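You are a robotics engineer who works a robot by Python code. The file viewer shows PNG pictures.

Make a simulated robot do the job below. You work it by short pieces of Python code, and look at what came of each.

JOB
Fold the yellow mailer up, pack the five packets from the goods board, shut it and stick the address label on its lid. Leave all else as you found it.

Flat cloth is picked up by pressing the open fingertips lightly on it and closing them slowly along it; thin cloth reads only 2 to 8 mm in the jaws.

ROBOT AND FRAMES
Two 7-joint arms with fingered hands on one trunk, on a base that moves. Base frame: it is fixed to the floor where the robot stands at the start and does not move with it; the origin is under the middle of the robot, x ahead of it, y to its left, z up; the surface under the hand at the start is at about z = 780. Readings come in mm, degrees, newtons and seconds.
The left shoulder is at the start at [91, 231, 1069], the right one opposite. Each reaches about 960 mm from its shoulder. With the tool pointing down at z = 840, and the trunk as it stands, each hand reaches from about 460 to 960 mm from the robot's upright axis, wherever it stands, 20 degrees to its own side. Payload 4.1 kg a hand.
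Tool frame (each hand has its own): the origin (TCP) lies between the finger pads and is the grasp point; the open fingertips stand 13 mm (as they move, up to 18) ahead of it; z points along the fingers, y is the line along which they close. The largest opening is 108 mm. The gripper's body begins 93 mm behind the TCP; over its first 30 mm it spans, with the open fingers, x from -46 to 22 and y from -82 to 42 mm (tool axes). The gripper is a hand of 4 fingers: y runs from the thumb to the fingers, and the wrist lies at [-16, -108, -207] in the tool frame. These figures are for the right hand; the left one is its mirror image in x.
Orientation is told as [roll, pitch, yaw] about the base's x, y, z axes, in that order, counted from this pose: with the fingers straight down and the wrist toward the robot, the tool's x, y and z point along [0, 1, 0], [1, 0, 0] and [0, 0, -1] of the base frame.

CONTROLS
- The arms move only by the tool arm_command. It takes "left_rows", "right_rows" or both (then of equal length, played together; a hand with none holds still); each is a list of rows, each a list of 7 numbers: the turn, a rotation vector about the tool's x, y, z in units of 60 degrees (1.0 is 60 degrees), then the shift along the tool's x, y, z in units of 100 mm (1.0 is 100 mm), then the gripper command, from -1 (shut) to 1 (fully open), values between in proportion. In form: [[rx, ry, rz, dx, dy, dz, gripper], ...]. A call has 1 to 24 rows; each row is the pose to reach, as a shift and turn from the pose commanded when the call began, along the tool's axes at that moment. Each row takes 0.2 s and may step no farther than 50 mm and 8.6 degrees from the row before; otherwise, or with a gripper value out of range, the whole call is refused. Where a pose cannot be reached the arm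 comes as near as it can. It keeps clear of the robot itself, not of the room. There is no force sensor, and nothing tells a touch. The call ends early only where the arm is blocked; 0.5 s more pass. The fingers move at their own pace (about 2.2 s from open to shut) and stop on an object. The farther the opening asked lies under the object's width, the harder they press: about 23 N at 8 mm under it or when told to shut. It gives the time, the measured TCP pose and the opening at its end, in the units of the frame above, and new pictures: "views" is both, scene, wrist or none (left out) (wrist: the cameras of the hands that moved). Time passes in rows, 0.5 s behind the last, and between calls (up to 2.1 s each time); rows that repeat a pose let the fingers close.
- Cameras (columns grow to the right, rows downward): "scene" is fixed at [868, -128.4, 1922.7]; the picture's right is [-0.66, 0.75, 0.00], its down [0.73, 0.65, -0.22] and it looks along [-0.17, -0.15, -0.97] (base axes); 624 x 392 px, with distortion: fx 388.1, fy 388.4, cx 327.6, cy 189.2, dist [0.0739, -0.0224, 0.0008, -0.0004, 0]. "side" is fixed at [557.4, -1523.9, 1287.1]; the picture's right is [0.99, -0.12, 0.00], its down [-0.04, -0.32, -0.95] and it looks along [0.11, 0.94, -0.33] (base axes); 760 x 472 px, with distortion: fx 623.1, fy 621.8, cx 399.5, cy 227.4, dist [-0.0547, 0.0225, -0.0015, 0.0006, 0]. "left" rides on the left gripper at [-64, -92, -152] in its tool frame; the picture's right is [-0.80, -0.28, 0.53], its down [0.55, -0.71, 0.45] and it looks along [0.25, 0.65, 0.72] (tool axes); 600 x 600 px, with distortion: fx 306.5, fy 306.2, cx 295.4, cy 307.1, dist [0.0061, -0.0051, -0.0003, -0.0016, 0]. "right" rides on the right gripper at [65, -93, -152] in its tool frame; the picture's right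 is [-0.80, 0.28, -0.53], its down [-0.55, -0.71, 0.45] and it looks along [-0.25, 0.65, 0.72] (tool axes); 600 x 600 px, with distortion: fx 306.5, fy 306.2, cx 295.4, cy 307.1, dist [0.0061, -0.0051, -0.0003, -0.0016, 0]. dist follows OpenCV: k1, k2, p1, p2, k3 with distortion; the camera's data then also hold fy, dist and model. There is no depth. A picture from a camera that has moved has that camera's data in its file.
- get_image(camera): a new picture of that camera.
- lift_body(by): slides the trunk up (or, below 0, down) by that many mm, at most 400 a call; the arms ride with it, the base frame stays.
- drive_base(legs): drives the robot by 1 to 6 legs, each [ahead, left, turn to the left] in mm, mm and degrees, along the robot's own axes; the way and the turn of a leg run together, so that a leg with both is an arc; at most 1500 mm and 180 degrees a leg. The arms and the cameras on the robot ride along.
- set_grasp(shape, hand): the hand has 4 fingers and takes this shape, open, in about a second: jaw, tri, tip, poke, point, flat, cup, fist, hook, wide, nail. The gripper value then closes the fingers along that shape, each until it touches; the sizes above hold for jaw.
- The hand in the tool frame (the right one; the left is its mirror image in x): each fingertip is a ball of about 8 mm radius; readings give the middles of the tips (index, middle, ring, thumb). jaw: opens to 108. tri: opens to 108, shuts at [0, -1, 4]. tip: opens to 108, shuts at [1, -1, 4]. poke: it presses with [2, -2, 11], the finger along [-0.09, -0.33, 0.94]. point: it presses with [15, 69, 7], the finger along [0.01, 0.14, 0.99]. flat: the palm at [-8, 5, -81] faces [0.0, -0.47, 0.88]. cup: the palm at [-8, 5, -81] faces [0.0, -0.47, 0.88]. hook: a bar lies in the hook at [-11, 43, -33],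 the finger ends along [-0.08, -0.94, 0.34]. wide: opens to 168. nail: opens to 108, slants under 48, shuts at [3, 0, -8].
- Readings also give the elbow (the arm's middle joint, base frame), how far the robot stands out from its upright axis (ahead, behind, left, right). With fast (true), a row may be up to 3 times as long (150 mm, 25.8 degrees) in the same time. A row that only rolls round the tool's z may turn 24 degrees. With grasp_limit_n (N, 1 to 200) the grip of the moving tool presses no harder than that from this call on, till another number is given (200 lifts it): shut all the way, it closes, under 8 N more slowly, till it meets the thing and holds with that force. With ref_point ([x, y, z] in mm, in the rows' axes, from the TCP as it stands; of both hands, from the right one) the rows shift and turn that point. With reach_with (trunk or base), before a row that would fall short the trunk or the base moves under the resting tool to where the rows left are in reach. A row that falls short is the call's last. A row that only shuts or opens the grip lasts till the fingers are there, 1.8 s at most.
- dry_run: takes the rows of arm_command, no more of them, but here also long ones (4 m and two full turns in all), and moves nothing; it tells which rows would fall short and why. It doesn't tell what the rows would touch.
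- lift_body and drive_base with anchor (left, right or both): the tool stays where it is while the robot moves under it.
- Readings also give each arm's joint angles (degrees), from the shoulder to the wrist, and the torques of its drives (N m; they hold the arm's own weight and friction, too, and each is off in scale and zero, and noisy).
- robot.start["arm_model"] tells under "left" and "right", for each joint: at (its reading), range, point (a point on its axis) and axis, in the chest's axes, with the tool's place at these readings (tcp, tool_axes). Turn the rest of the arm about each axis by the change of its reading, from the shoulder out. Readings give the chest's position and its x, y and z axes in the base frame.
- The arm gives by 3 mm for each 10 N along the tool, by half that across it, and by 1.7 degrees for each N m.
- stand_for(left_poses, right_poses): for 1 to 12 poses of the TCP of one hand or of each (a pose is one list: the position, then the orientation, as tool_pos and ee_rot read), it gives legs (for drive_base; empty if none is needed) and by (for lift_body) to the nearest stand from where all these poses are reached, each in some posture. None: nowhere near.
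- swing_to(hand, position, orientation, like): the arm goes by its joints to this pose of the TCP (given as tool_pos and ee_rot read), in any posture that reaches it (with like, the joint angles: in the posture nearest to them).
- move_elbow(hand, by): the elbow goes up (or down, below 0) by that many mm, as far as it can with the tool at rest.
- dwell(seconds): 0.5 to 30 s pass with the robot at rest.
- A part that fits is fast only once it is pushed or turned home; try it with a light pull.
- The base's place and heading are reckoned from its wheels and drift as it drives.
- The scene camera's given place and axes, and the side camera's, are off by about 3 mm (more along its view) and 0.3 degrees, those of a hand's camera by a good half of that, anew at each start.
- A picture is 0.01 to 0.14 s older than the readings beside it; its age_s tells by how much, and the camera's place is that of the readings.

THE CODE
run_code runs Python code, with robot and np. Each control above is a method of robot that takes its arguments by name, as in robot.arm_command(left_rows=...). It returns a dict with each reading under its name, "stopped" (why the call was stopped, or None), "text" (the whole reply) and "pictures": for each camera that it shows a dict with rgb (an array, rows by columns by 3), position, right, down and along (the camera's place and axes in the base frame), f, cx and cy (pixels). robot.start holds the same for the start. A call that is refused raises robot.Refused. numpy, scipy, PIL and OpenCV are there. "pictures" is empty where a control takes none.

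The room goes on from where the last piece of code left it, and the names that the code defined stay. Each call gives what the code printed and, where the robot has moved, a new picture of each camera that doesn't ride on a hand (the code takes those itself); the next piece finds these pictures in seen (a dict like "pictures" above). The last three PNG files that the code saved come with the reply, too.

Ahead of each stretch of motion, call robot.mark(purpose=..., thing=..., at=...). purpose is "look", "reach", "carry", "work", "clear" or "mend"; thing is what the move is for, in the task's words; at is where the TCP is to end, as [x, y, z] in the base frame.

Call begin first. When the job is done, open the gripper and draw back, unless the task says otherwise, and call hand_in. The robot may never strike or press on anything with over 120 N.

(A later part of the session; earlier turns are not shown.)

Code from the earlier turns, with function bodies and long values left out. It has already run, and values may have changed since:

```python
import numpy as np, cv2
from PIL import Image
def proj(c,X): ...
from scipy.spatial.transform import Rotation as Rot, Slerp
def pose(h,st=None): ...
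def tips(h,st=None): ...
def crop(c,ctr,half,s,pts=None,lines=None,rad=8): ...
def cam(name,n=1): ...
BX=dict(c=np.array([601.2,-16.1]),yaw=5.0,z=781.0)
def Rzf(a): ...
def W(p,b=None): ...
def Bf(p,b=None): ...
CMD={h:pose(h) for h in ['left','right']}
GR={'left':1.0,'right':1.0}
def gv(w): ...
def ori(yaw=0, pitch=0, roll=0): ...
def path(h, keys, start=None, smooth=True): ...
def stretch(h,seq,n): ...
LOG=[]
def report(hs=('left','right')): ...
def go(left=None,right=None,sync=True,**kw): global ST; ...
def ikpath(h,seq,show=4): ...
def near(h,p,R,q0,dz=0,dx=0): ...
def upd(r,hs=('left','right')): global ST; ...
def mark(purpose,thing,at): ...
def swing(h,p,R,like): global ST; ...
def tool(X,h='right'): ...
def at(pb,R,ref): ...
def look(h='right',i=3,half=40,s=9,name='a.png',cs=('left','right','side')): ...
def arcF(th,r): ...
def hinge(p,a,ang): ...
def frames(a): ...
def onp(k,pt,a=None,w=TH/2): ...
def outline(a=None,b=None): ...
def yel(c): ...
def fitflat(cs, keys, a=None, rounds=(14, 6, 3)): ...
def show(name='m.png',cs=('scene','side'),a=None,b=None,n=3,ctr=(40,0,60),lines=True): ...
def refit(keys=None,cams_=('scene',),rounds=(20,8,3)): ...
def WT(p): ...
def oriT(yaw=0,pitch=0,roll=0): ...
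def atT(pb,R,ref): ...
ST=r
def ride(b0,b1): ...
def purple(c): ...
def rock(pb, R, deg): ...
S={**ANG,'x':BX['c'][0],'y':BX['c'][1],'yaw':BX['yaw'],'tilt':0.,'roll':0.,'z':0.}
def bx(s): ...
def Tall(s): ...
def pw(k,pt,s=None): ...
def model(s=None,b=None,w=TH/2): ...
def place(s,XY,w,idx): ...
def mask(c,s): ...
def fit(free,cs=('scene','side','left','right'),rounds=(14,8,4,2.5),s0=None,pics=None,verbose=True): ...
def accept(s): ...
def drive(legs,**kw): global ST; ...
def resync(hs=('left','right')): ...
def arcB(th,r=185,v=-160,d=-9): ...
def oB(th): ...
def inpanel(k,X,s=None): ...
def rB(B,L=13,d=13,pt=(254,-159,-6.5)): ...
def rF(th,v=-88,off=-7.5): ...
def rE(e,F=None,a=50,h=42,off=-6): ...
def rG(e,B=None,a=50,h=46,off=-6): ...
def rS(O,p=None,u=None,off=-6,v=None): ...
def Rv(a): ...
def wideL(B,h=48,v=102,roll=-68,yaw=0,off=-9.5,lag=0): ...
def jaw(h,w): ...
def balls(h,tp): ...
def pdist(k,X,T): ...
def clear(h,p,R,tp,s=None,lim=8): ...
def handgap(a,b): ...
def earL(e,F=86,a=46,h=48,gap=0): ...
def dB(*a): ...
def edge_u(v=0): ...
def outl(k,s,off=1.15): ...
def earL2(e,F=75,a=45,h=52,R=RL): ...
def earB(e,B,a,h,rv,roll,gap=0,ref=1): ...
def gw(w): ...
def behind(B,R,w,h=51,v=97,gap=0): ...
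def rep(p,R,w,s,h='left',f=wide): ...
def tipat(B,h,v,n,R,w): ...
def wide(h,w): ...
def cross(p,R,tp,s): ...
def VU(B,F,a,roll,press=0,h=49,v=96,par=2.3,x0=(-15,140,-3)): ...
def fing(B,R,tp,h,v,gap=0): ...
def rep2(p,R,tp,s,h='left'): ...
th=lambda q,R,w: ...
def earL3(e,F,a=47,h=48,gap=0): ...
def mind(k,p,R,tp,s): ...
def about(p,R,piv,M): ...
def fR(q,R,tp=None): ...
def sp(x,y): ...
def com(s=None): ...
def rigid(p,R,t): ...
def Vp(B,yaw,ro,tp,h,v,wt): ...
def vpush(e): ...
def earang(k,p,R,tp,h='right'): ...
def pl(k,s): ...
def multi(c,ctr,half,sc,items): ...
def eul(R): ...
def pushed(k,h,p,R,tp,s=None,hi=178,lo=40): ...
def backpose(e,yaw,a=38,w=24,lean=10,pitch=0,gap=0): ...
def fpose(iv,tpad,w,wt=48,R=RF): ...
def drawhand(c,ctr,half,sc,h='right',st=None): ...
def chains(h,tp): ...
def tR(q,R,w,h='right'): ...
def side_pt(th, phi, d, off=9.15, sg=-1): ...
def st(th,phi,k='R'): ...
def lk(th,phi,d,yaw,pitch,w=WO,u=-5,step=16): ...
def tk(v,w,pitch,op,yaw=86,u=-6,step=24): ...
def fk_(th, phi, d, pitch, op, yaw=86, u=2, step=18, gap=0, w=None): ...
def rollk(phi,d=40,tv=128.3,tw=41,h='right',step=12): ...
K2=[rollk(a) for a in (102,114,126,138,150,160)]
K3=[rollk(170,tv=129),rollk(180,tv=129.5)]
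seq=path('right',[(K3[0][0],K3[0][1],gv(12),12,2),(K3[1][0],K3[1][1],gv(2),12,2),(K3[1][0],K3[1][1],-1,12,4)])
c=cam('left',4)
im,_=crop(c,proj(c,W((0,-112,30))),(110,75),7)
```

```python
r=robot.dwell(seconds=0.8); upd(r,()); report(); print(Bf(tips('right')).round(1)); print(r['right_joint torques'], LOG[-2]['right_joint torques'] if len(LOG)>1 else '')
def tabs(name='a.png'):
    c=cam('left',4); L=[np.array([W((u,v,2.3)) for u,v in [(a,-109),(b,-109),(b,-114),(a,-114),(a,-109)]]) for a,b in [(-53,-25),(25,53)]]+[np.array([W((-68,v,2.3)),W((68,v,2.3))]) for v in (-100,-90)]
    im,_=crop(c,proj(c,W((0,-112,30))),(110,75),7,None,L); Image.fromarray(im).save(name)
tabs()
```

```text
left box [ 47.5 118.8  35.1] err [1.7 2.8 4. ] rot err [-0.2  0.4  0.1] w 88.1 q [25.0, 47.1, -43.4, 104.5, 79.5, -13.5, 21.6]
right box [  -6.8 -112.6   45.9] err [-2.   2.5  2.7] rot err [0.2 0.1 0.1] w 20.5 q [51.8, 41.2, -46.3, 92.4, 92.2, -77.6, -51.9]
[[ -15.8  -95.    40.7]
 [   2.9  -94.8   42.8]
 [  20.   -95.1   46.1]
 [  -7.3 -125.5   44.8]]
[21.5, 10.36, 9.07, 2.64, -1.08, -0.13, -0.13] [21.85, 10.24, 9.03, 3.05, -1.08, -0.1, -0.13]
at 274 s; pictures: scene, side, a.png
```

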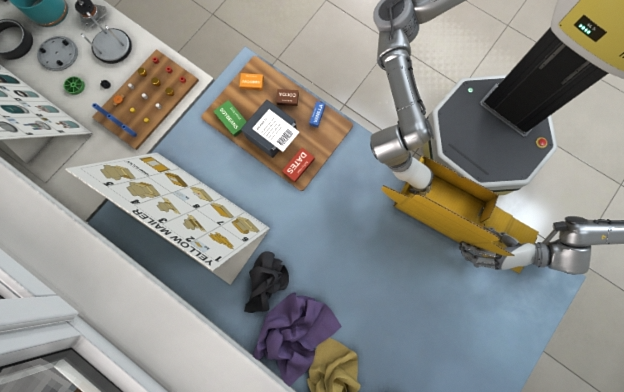

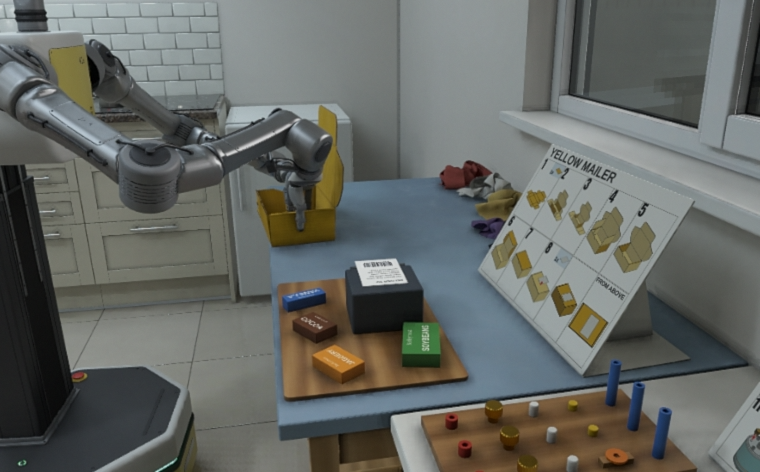

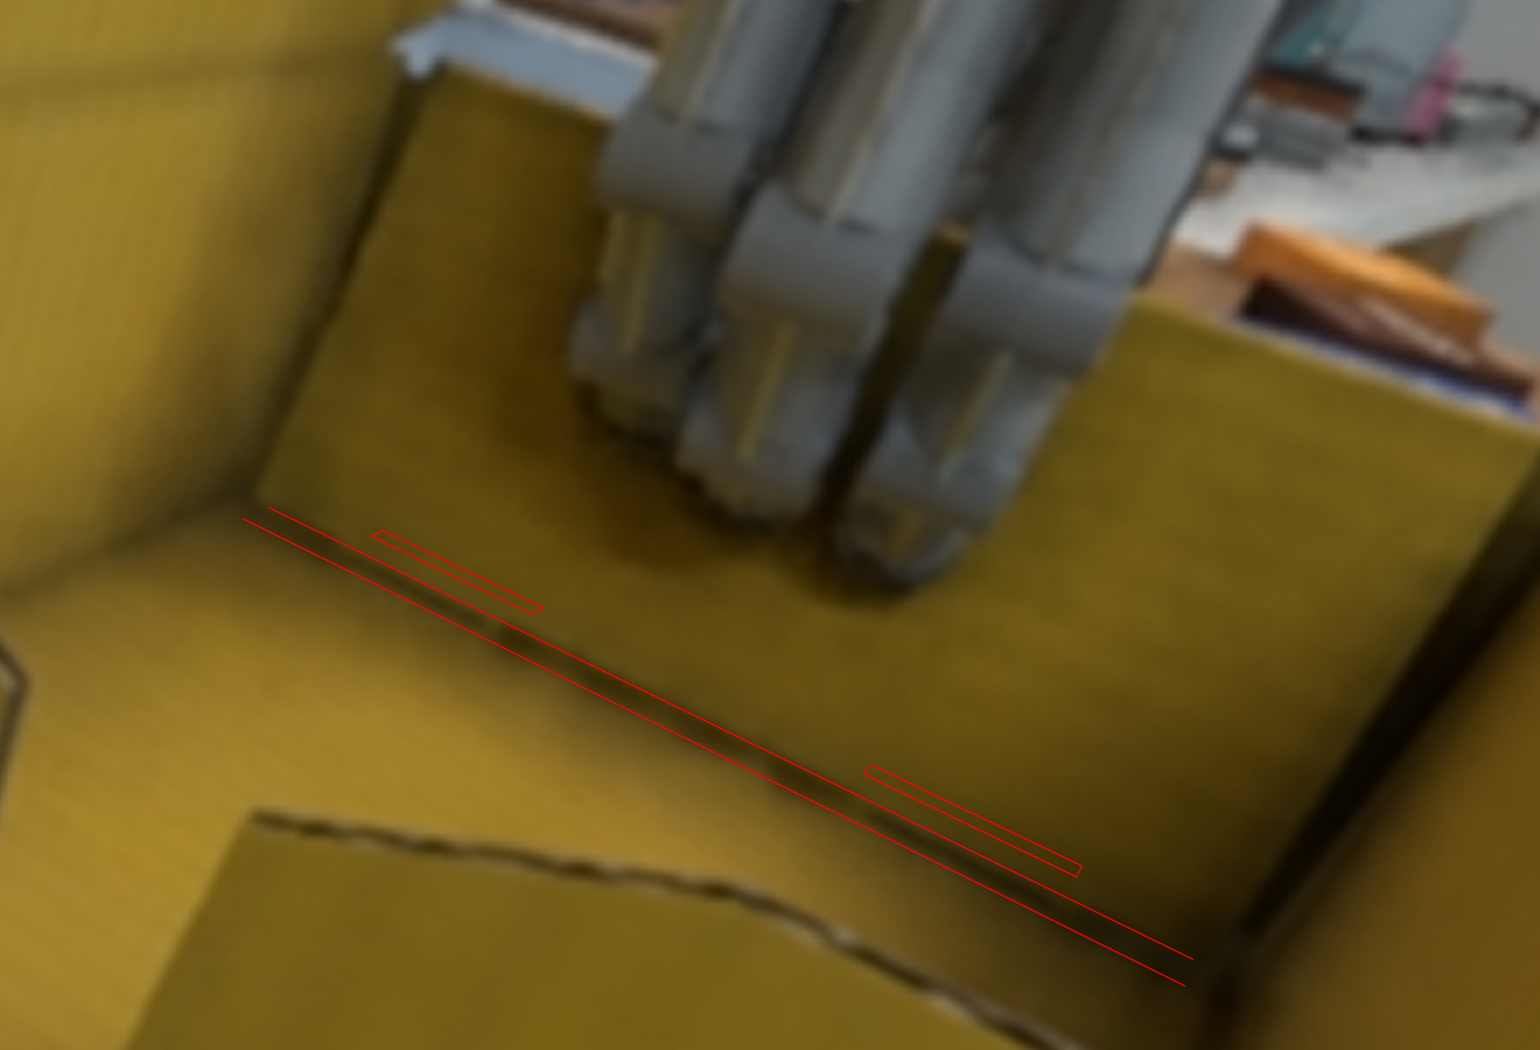

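```python
def Ru(a): return Rzf(BX['yaw'])@Rot.from_euler('x',a,degrees=True).as_matrix()@Rzf(-BX['yaw'])
p,R=CMD['right']; piv=W((-5,-119,42.5)); PIN=(p.copy(),R.copy())
p2,R2=about(p,R,piv,Ru(12)); print(eul(R2),Bf(p2))
mark('work','yellow mailer: right inner panel',p2)
go(right=path('right',[(p2,R2,-1,12,4),(p2,R2,-1,12,2)]),grasp_limit_n=30)
print(Bf(tips('right')).round(1)); tabs()
```

```text
[90. 10.  0.] [  -4.82 -115.33   44.01]
left box [ 47.6 118.7  35.2] err [1.8 2.8 4.1] rot err [-0.1  0.5  0. ] w 88.1 q [25.1, 47.3, -43.5, 104.5, 79.9, -13.5, 21.3]
right box [  -6.  -117.3   44.7] err [-1.2 -2.   0.7] rot err [-0.2  0.1  0.3] w 14.2 q [48.5, 41.6, -41.1, 87.8, 101.9, -75.9, -61.2]
[[ -15.4 -105.    44.1]
 [   3.4 -103.5   44.2]
 [  21.  -103.5   48.4]
 [  -7.2 -124.    42.9]]
at 276 s; pictures: scene, side, a.png
```

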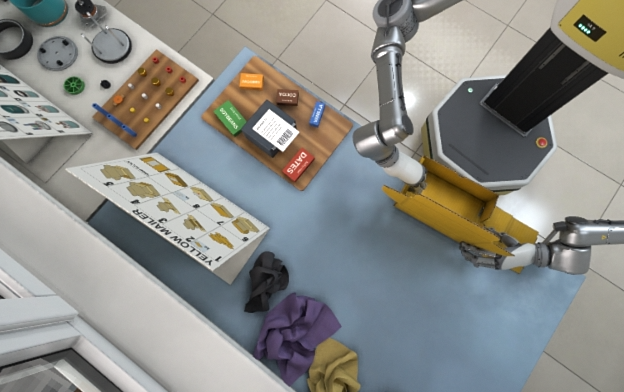

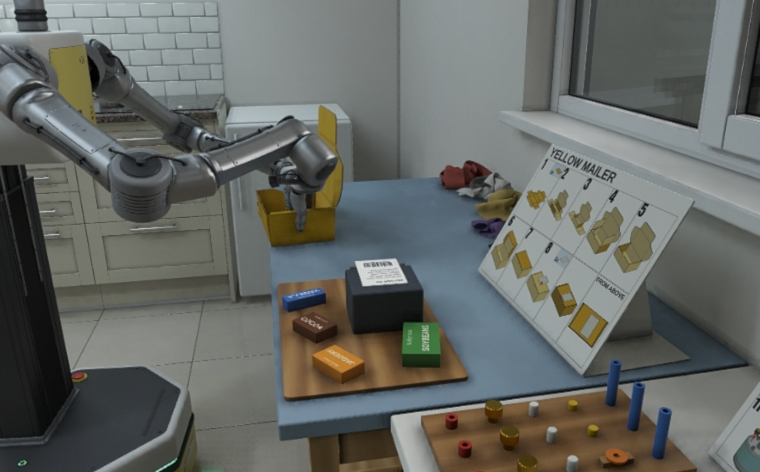

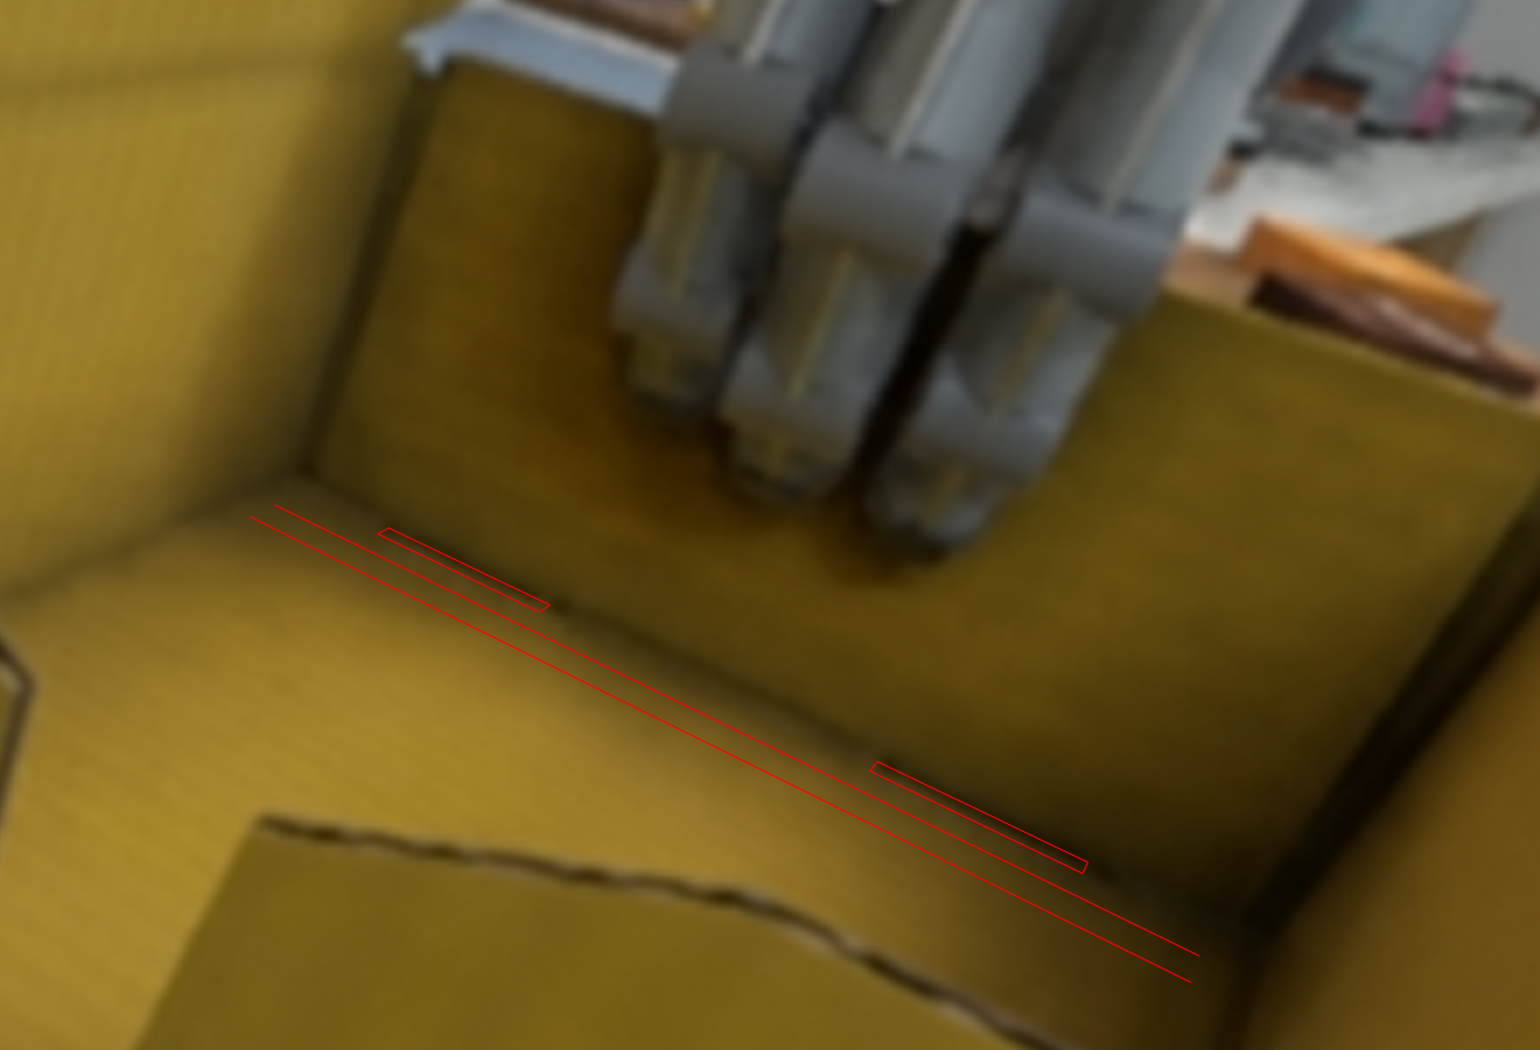

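```python
p,R=CMD['right']; piv=W((-5,-116,42.5))
p2,R2=about(p,R,piv,Ru(-9)); print(eul(R2),Bf(p2))
mark('work','yellow mailer: right tabs',p2)
go(right=path('right',[(p2,R2,-1,12,3)]))
print(Bf(tips('right')).round(1))
c=cam('left',6); im,_=crop(c,proj(c,W((0,-112,25))),(100,60),8); Image.fromarray(np.clip(im.astype(float)*1.5,0,255).astype(np.uint8)).save('a.png')
S.update(st(90,180)); accept(fit(['x','y','yaw','F','B','L'],rounds=(6,3)))
show('m.png',cs=('scene','side','left','right'),ctr=(20,0,60))
print([edge_u(v) for v in (-118,0,118,200,265,279)])
```

```text
[90.  1.  0.] [  -4.82 -115.1    43.89]
left box [ 47.5 118.9  35.2] err [1.8 2.9 4.1] rot err [-0.1  0.5  0. ] w 88.1 q [25.1, 47.3, -43.5, 104.5, 79.9, -13.5, 21.3]
right box [  -6.  -115.7   45.3] err [-1.2 -0.6  1.4] rot err [0.2 0.1 0.1] w 12.7 q [51.2, 41.7, -45.5, 91.2, 95.1, -76.5, -54.6]
[[ -15.3 -103.6   42.9]
 [   4.1 -103.6   42.2]
 [  21.1 -102.    45.8]
 [  -6.5 -123.5   43.4]]
x=480.2(0.2) y=-18.7(0.2) yaw=11.3(0.1) F=86.9(0.2) B=86.5(0.3) L=-0.4(0.4) n [195, 288, 112, 172] res 0.63
[np.float64(-78.77445209797773), np.float64(-65.66081540902329), np.float64(-52.54717872006884), np.float64(-43.43431254638863), np.float64(-36.210699116032366), np.float64(-34.654843915647945)]
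at 277 s; pictures: scene, side, a.png, m.png
```

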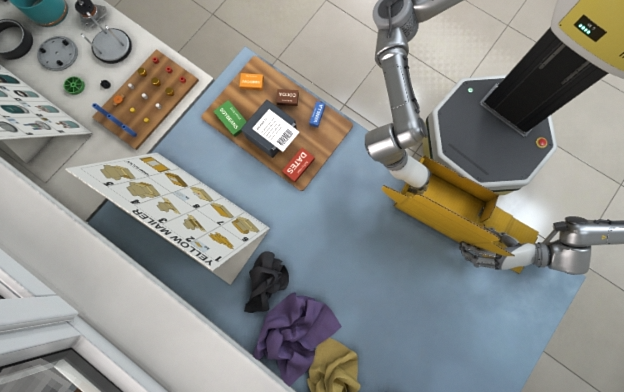

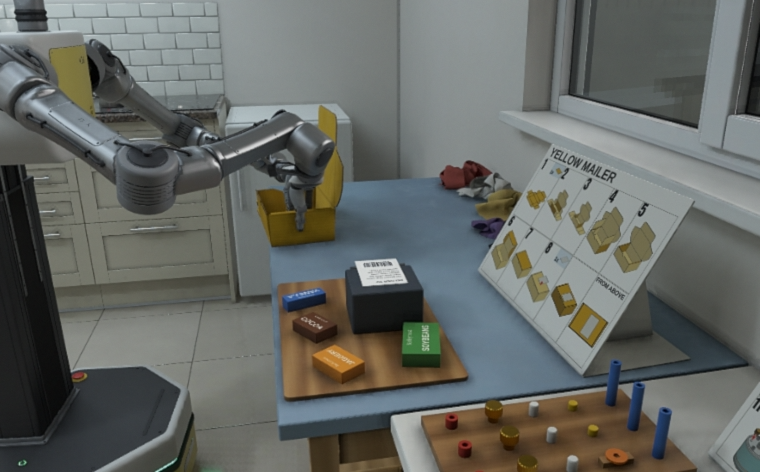

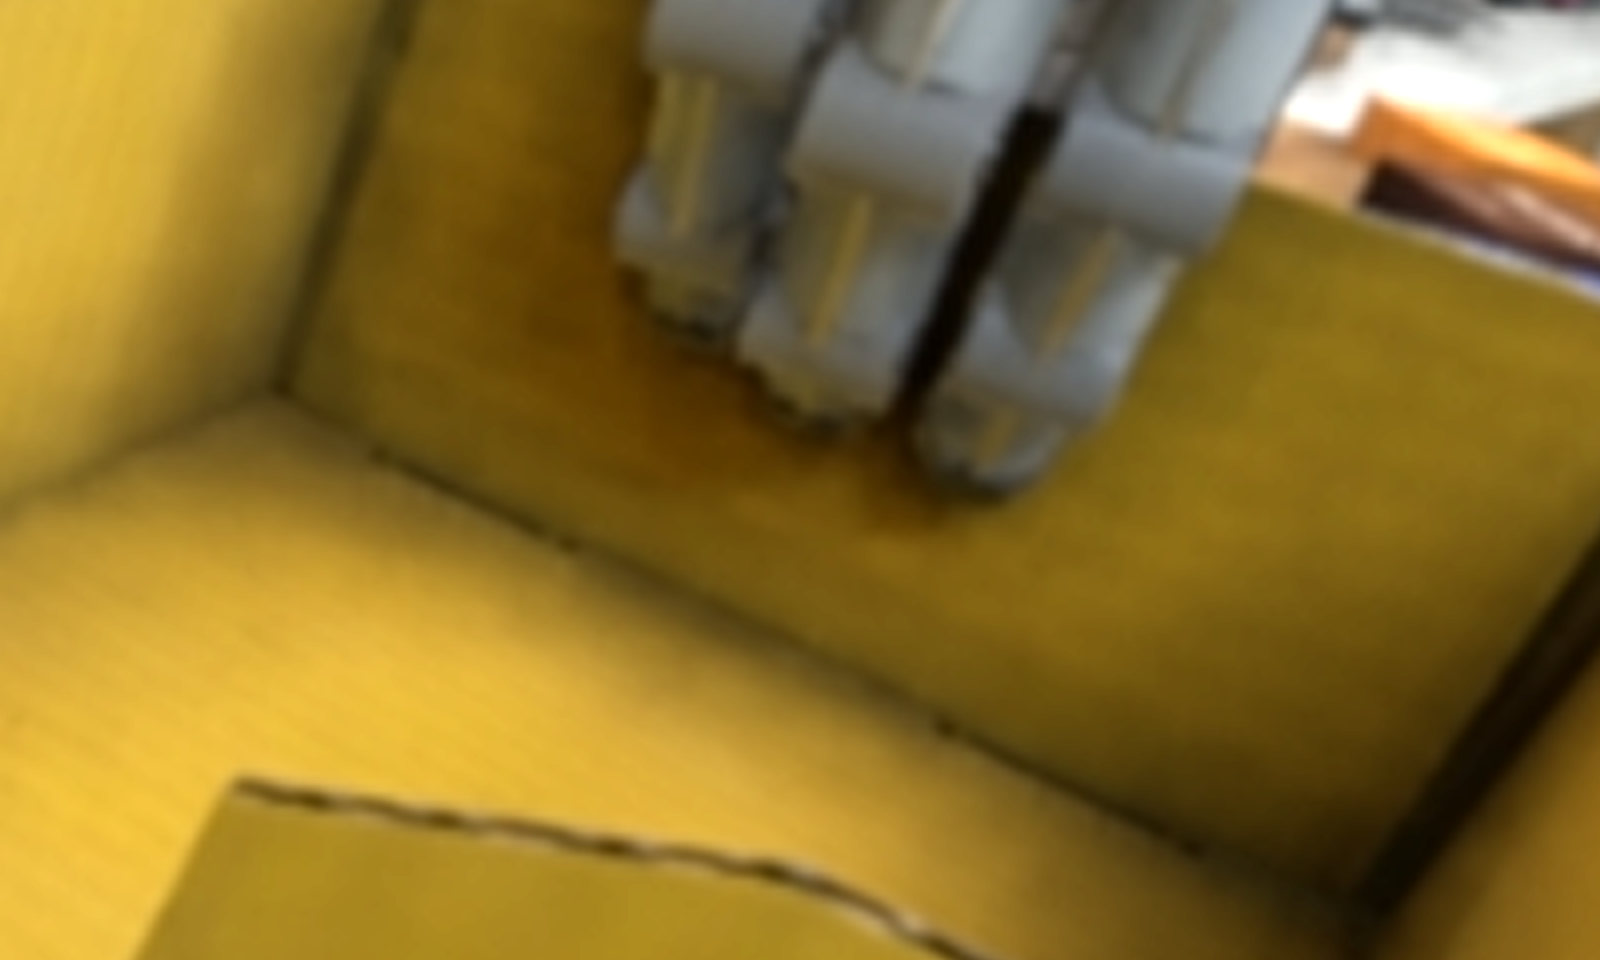

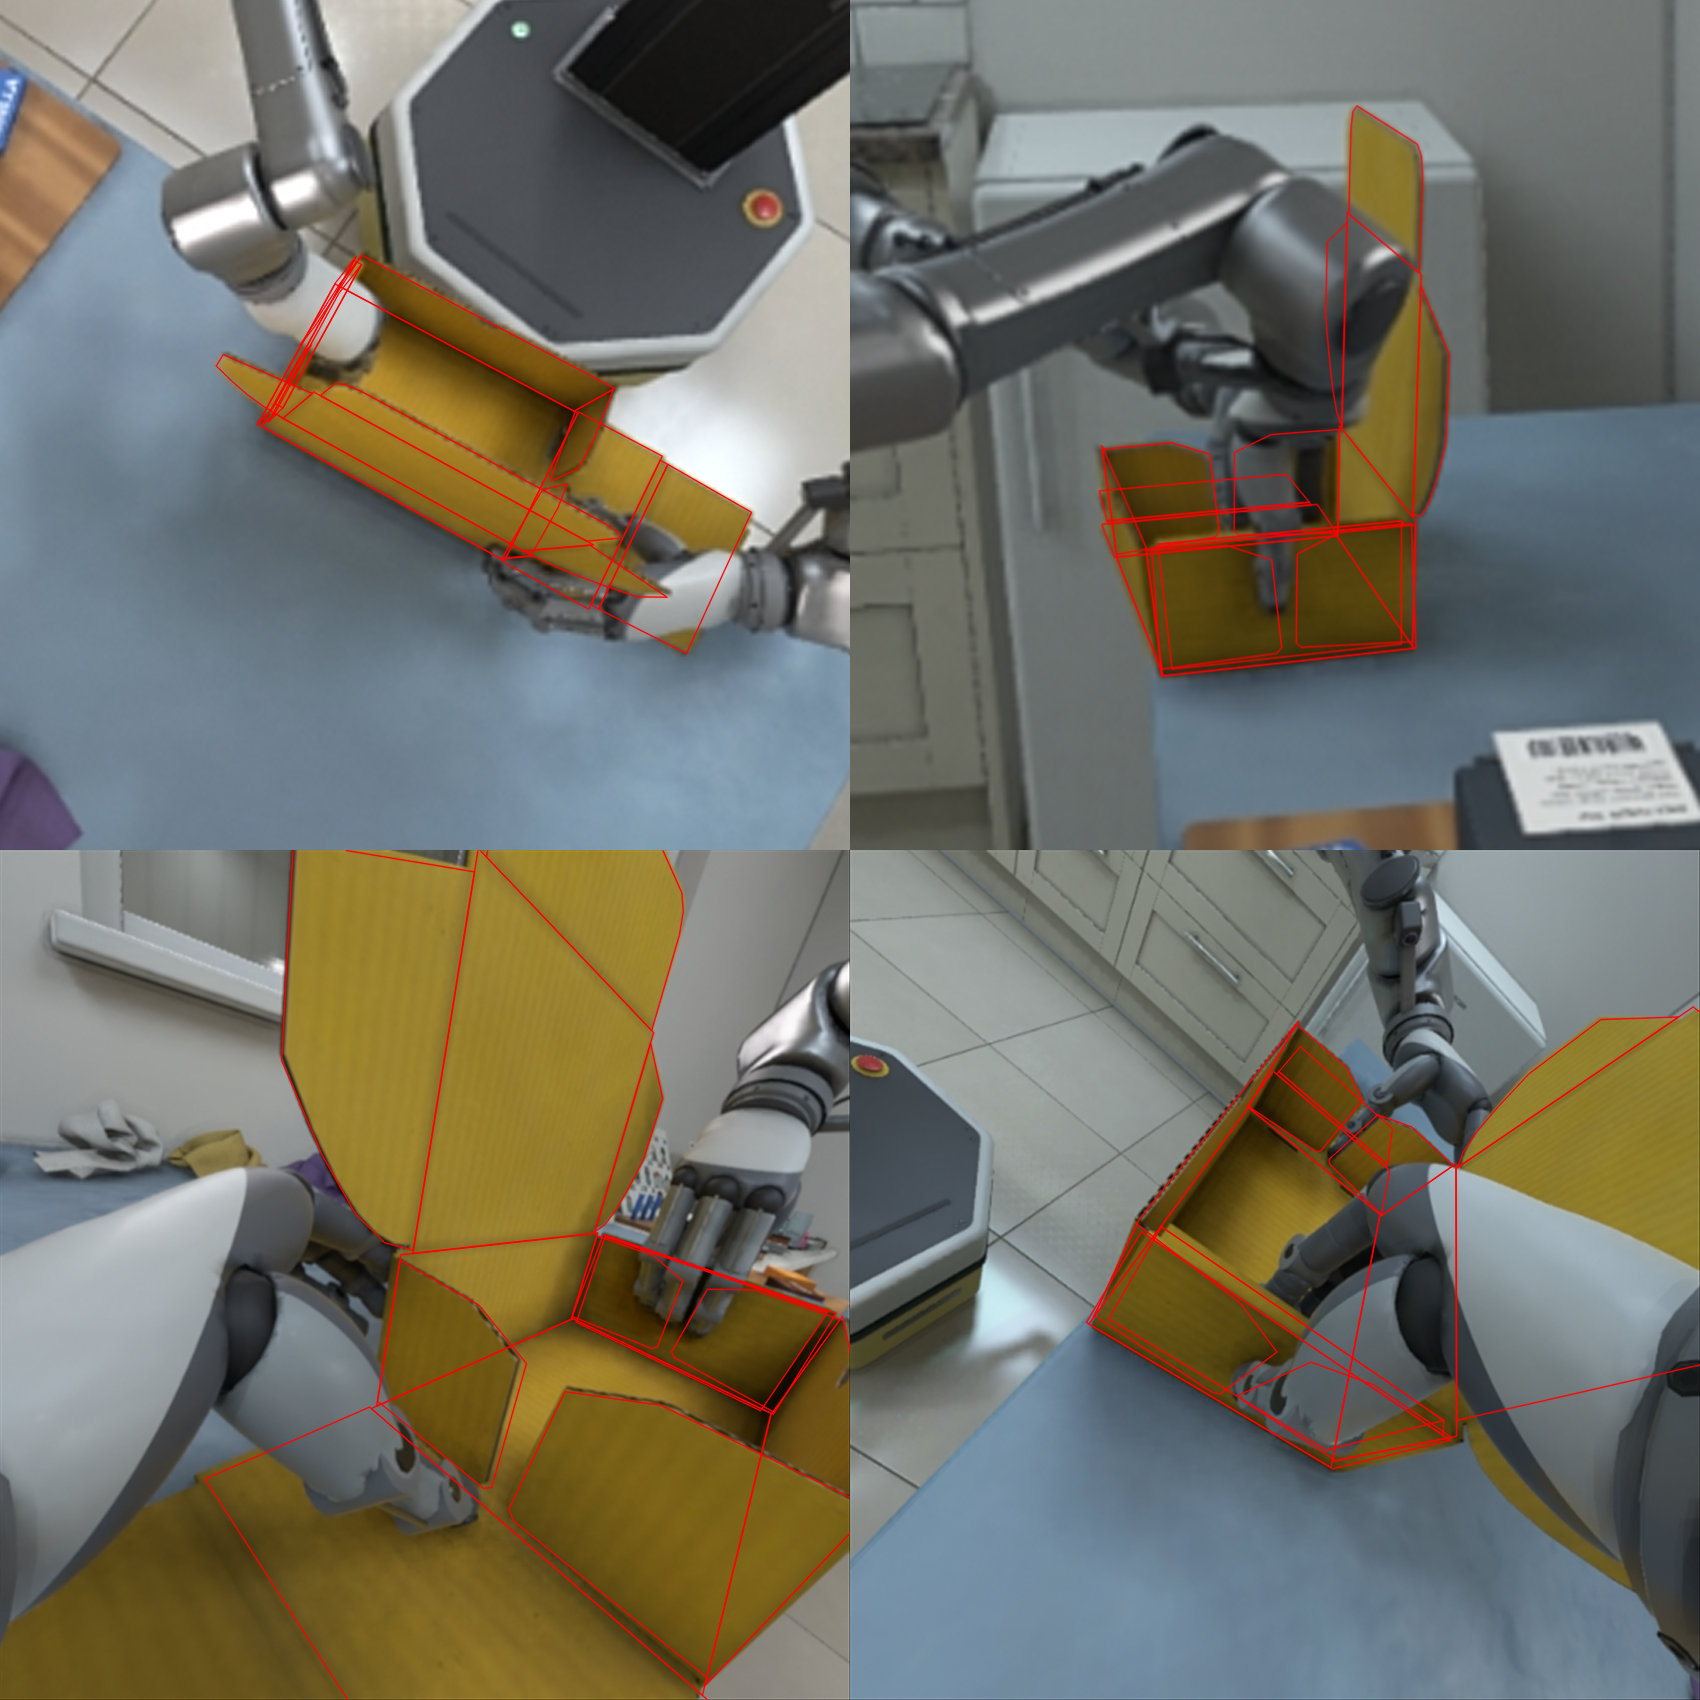

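```python
accept({'x':481.3,'y':-18.3,'yaw':11.35,'F':86,'B':86.4,'L':0})
print((GR['left']+1)*84, ST['left_fingertips'])
c=cam('scene',4)
L=[np.array([W((edge_u(v),v,0)) for v in (-300,0,300,450)])]+outline()
im,_=crop(c,proj(c,W((-40,270,0))),(50,40),12,None,L); Image.fromarray(im).save('a.png')
def wl(w): return wide('left',w)
def tL(q,R,w): return W(q)-R@wl(w)[3]
p,R=CMD['left']; g0=GR['left']; RLL=ori(-65,40)
k1=[(p+dB(3,4,12),R,g0,8),(p+dB(8,35,16),R,g0,20),(p+dB(6,80,22),R,g0,26),(tL((-25,262,45),ori(-58,37,-22),60),ori(-58,37,-22),gw(60),28),(tL((-54,300,22),RLL,38),RLL,gw(38),26)]
seq1=path('left',k1)
for p_,R_,g in seq1:
    t=wl((g+1)*84); print(Bf(p_).round(0),round((g+1)*84),Bf(t[[0,3]]@R_.T+p_).round(0).tolist(),clear('left',p_,R_,t,lim=10))
_=ikpath('left',seq1,3)
for v,w in [(298,-13),(285,-14),(270,-14)]:
    p_=tL((-54,v,w),RLL,38); print(v,w,clear('left',p_,RLL,wl(38),lim=12),'wrist',Bf(p_+RLL@[16,-108,-207]).round(0))
```

```text
92.00000000000001 [[-8.0, 51.7, 4.5], [9.9, 51.5, 3.9], [27.5, 46.2, -0.3], [5.1, -45.8, 4.0]]
[ 48. 118.  38.] 92 [[88.0, 92.0, 62.0], [5.0, 140.0, 13.0]] ['B:index3.0 1', 'L:index1.8 7', 'eBL:index1.7 8', 'dL:index0.5 -3', 'oL:thumb3.0 3', 'table:thumb3.0 5']
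[ 50. 126.  44.] 92 [[90.0, 99.0, 68.0], [7.0, 148.0, 19.0]] ['B:index3.0 3', 'L:index2.7 6', 'eBL:index2.5 9', 'dL:index0.5 -0', 'oL:thumb3.0 8']
[ 53. 145.  46.] 92 [[93.0, 118.0, 70.0], [10.0, 167.0, 21.0]] ['B:index3.0 6', 'eBL:index3.0 7', 'dL:index0.8 9']
[ 53. 168.  49.] 92 [[94.0, 141.0, 73.0], [10.0, 190.0, 24.0]] []
[ 52. 193.  53.] 92 [[93.0, 166.0, 76.0], [9.0, 215.0, 28.0]] []
[ 39. 206.  57.] 84 [[73.0, 179.0, 81.0], [1.0, 229.0, 31.0]] []
[ 24. 218.  62.] 76 [[51.0, 190.0, 86.0], [-8.0, 241.0, 35.0]] []
[  9. 229.  66.] 67 [[29.0, 201.0, 89.0], [-17.0, 253.0, 40.0]] []
[ -6. 241.  69.] 59 [[9.0, 214.0, 90.0], [-26.0, 264.0, 44.0]] []
[-20. 254.  60.] 52 [[-10.0, 228.0, 79.0], [-35.0, 276.0, 36.0]] []
[-34. 268.  51.] 45 [[-29.0, 242.0, 68.0], [-44.0, 288.0, 29.0]] []
[-48. 281.  42.] 38 [[-46.0, 257.0, 56.0], [-54.0, 300.0, 22.0]] []
0 [ 25.  47. -43. 104.  78. -14.  22.] err 0.0 elbow [120. 493. 939.]
3 [ 22.  51. -36. 105.  96. -19.   7.] err 0.0 elbow [100. 517. 952.]
6 [ 15.  57. -30. 113.  97. -21.  -5.] err 0.0 elbow [ 56. 549. 970.]
9 [  6.  62. -25. 122.  96. -19. -26.] err 0.0 elbow [  2. 572. 985.]
11 [ -4.  58. -15. 123. 103. -24. -52.] err 0.0 elbow [-47. 566. 966.]
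298 -13 ['iL:index3.0 10'] wrist [-124.  481.   96.]
285 -14 ['iL:thumb2.7 7', 'table:index3.0 12'] wrist [-124.  468.   95.]
270 -14 ['iL:thumb2.0 -3', 'table:index3.0 12'] wrist [-124.  453.   95.]
at 277 s; pictures: a.png
```

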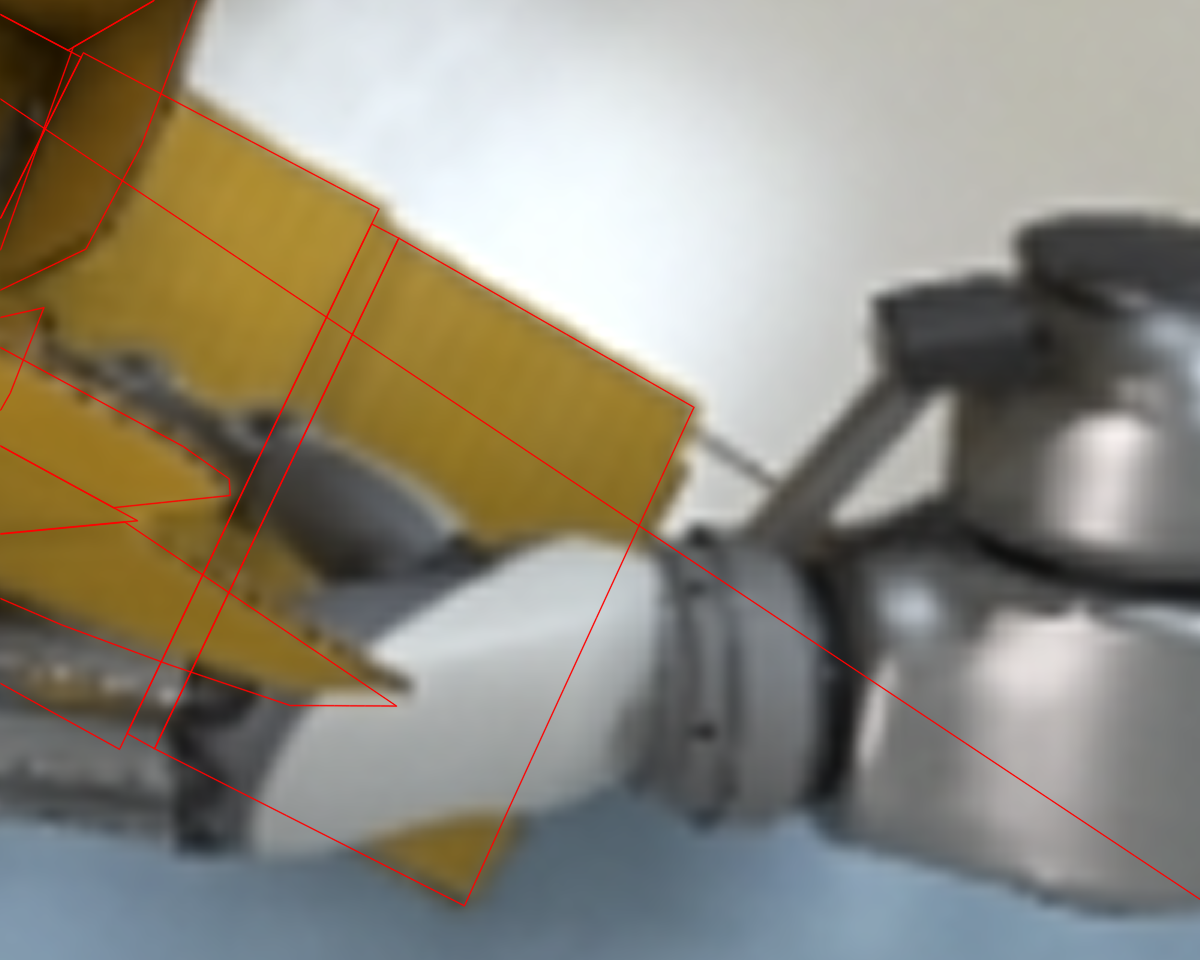

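```python
k1=[(p+dB(2,3,7),R,g0,7),(p+dB(6,20,11),R,g0,16),(p+dB(8,45,16),R,g0,24),(p+dB(6,80,22),R,g0,26),(tL((-25,262,45),ori(-58,37,-22),60),ori(-58,37,-22),gw(60),28),(tL((-54,303,20),RLL,38),RLL,gw(38),26)]
seq1=path('left',k1)
for p_,R_,g in seq1[:4]:
    t=wl((g+1)*84); print(Bf(p_).round(0),clear('left',p_,R_,t,lim=10))
print('now',clear('left',*pose('left'),ST['left_fingertips'],lim=10))
def lkL(th,phi,d,yaw,pitch,u,w=38,step=17):
    R=ori(yaw,pitch); v,ww=side_pt(th,phi,d,sg=1); return (tL((u,v,ww),R,w),R,gw(w),step)
k2=[(tL((-54,299,-10),RLL,38),RLL,gw(38),16),(tL((-54,286,-14),RLL,38),RLL,gw(38),11),(tL((-54,272,-14),RLL,38),RLL,gw(38),11)]
LKL=[(5,0,69,-65,40,-54),(18,0,68,-65,39,-53),(30,0,66,-66,38,-51),(42,0,63,-68,37,-49),(55,0,61,-71,36,-47),(68,0,59,-75,36,-45),(80,0,58,-78,36,-43),(89,2,57,-80,36,-42),(90,20,57,-82,36,-41),(90,38,57,-83,36,-40),(90,56,57,-84,36,-40),(90,76,57,-84,36,-40)]
k3=[lkL(*a) for a in LKL]
RH=(*pose('right'),ST['right_fingertips'])
for a,k in zip(LKL,k3): print(a,clear('left',k[0],k[1],wl(38),st(*a[:2],'L'),lim=10),round(handgap((k[0],k[1],wl(38)),RH)))
def tkL(u,v,w,pitch,op,yaw=-84,step=24): R=ori(yaw,pitch); return (tL((u,v,w),R,op),R,gw(op),step)
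k4=[tkL(-36,85,130,37,42),tkL(-31,120,136,38,48),tkL(-26,160,132,40,56),tkL(-20,200,122,42,60,-82),tkL(-16,240,114,44,60,-80),tkL(-16,275,98,45,60,-78)]
allp=path('left',k1+k2+k3+k4); _=ikpath('left',allp,5)
```

```text
[ 48. 119.  37.] ['B:index3.0 1', 'L:index1.7 7', 'eBL:index1.5 8', 'dL:index0.5 -2', 'oL:thumb3.0 2', 'table:thumb3.0 4']
[ 51. 131.  41.] ['B:index3.0 4', 'L:index2.5 9', 'eBL:index2.8 8', 'dL:index0.7 4', 'oL:thumb3.0 5', 'table:thumb3.0 8']
[ 53. 150.  45.] ['B:index3.0 9', 'eBL:index3.0 9', 'oL:thumb3.0 9']
[ 54. 173.  49.] []
now ['B:index3.0 1', 'L:index1.7 7', 'eBL:index1.5 8', 'dL:index0.5 -1', 'oL:thumb3.0 3', 'table:thumb3.0 5']
(5, 0, 69, -65, 40, -54) ['iL:thumb2.3 -6'] 286
(18, 0, 68, -65, 39, -53) ['iL:thumb2.3 -4'] 279
(30, 0, 66, -66, 38, -51) ['iL:thumb2.3 -2'] 267
(42, 0, 63, -68, 37, -49) ['iL:thumb2.3 -0'] 251
(55, 0, 61, -71, 36, -47) ['iL:thumb3.0 0'] 231
(68, 0, 59, -75, 36, -45) ['iL:thumb3.0 -0'] 207
(80, 0, 58, -78, 36, -43) ['iL:thumb3.0 -0'] 182
(89, 2, 57, -80, 36, -42) ['iL:thumb3.0 0'] 160
(90, 20, 57, -82, 36, -41) ['iL:thumb3.0 -0'] 139
(90, 38, 57, -83, 36, -40) ['iL:thumb3.0 0'] 121
(90, 56, 57, -84, 36, -40) ['iL:thumb3.0 0'] 103
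(90, 76, 57, -84, 36, -40) ['iL:thumb3.0 -0'] 87
0 [ 25.  47. -43. 104.  79. -14.  22.] err 0.0 elbow [120. 493. 939.]
5 [ 17.  56. -30. 110.  99. -21.  -4.] err 0.0 elbow [ 64. 543. 966.]
10 [ -3.  59. -16. 123. 103. -24. -48.] err 0.0 elbow [-40. 567. 968.]
15 [ -2.  54. -21. 121.  97. -22. -51.] err 0.0 elbow [-36. 547. 941.]
20 [  2.  56. -20. 130.  76. -27. -23.] err 0.0 elbow [-14. 555. 954.]
25 [ 15.  53. -24. 132.  74. -37. -14.] err 0.0 elbow [ 61. 537. 955.]
30 [ 27.  46. -31. 127.  75. -41. -15.] err 0.0 elbow [136. 490. 947.]
35 [ 29.  43. -33. 123.  77. -41. -19.] err 0.0 elbow [148. 474. 941.]
40 [ 16.  51. -15. 121. 104. -43. -42.] err 0.0 elbow [ 71. 528. 949.]
43 [  7.  51.  -5. 117. 114. -47. -54.] err 0.0 elbow [ 19. 536. 938.]
at 277 s; pictures: none, as the robot has not moved
```

```python
mark('reach','yellow mailer: left side panel',seq1[-1][0])
go(left=seq1)
accept(fit(['x','y','yaw','F','B','L'],cs=('scene','side','left'),rounds=(8,4,2.5)))
show('m.png',cs=('scene','side','left','right'),ctr=(0,60,60))
print(ST['left_fingertips'],wl(38).round(1)); print(Bf(tips('left')).round(1))
L=[np.array([W((edge_u(v),v,0)) for v in (-300,0,200,300,450)])]+outline()
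ims=[]
c=cam('scene',4); ims.append(cv2.resize(crop(c,proj(c,W((-40,270,0))),(40,40),10,None,L)[0],(800,800)))
c=cam('left',4); ims.append(cv2.resize(crop(c,proj(c,W((-50,270,0))),(130,130),3,None,L)[0],(800,800)))
Image.fromarray(np.hstack(ims)).save('a.png')
```

```text
left box [-47.7 283.9  39.7] err [ 0.   0.1 -0.4] rot err [-0.2 -0.2 -0.2] w 39.6 q [-4.6, 59.4, -14.8, 122.8, 107.6, -24.1, -55.6]
right box [  -5.  -114.9   44.7] err [-0.8  0.1  0.8] rot err [0.1 0.2 0.2] w 11.7 q [51.3, 41.6, -45.5, 91.1, 95.2, -76.6, -54.5]
x=477.9(0.2) y=-16.7(0.3) yaw=11.9(0.1) F=85.6(0.3) B=84.3(0.4) L=-0.2(0.5) n [225, 286, 225] res 0.52
[[-7.7, 26.4, 4.0], [10.1, 26.5, 4.1], [28.1, 26.3, 0.2], [1.3, -24.3, 2.0]] [[ -9.1  26.1   4. ]
 [ 10.1  25.8   3.5]
 [ 27.6  26.6   0.6]
 [  2.4 -28.3   2.5]]
[[-39.8 258.1  53.7]
 [-23.5 265.3  53.7]
 [ -8.2 275.2  56.6]
 [-48.  298.3  22.5]]
at 280 s; pictures: scene, side, m.png, a.png
```

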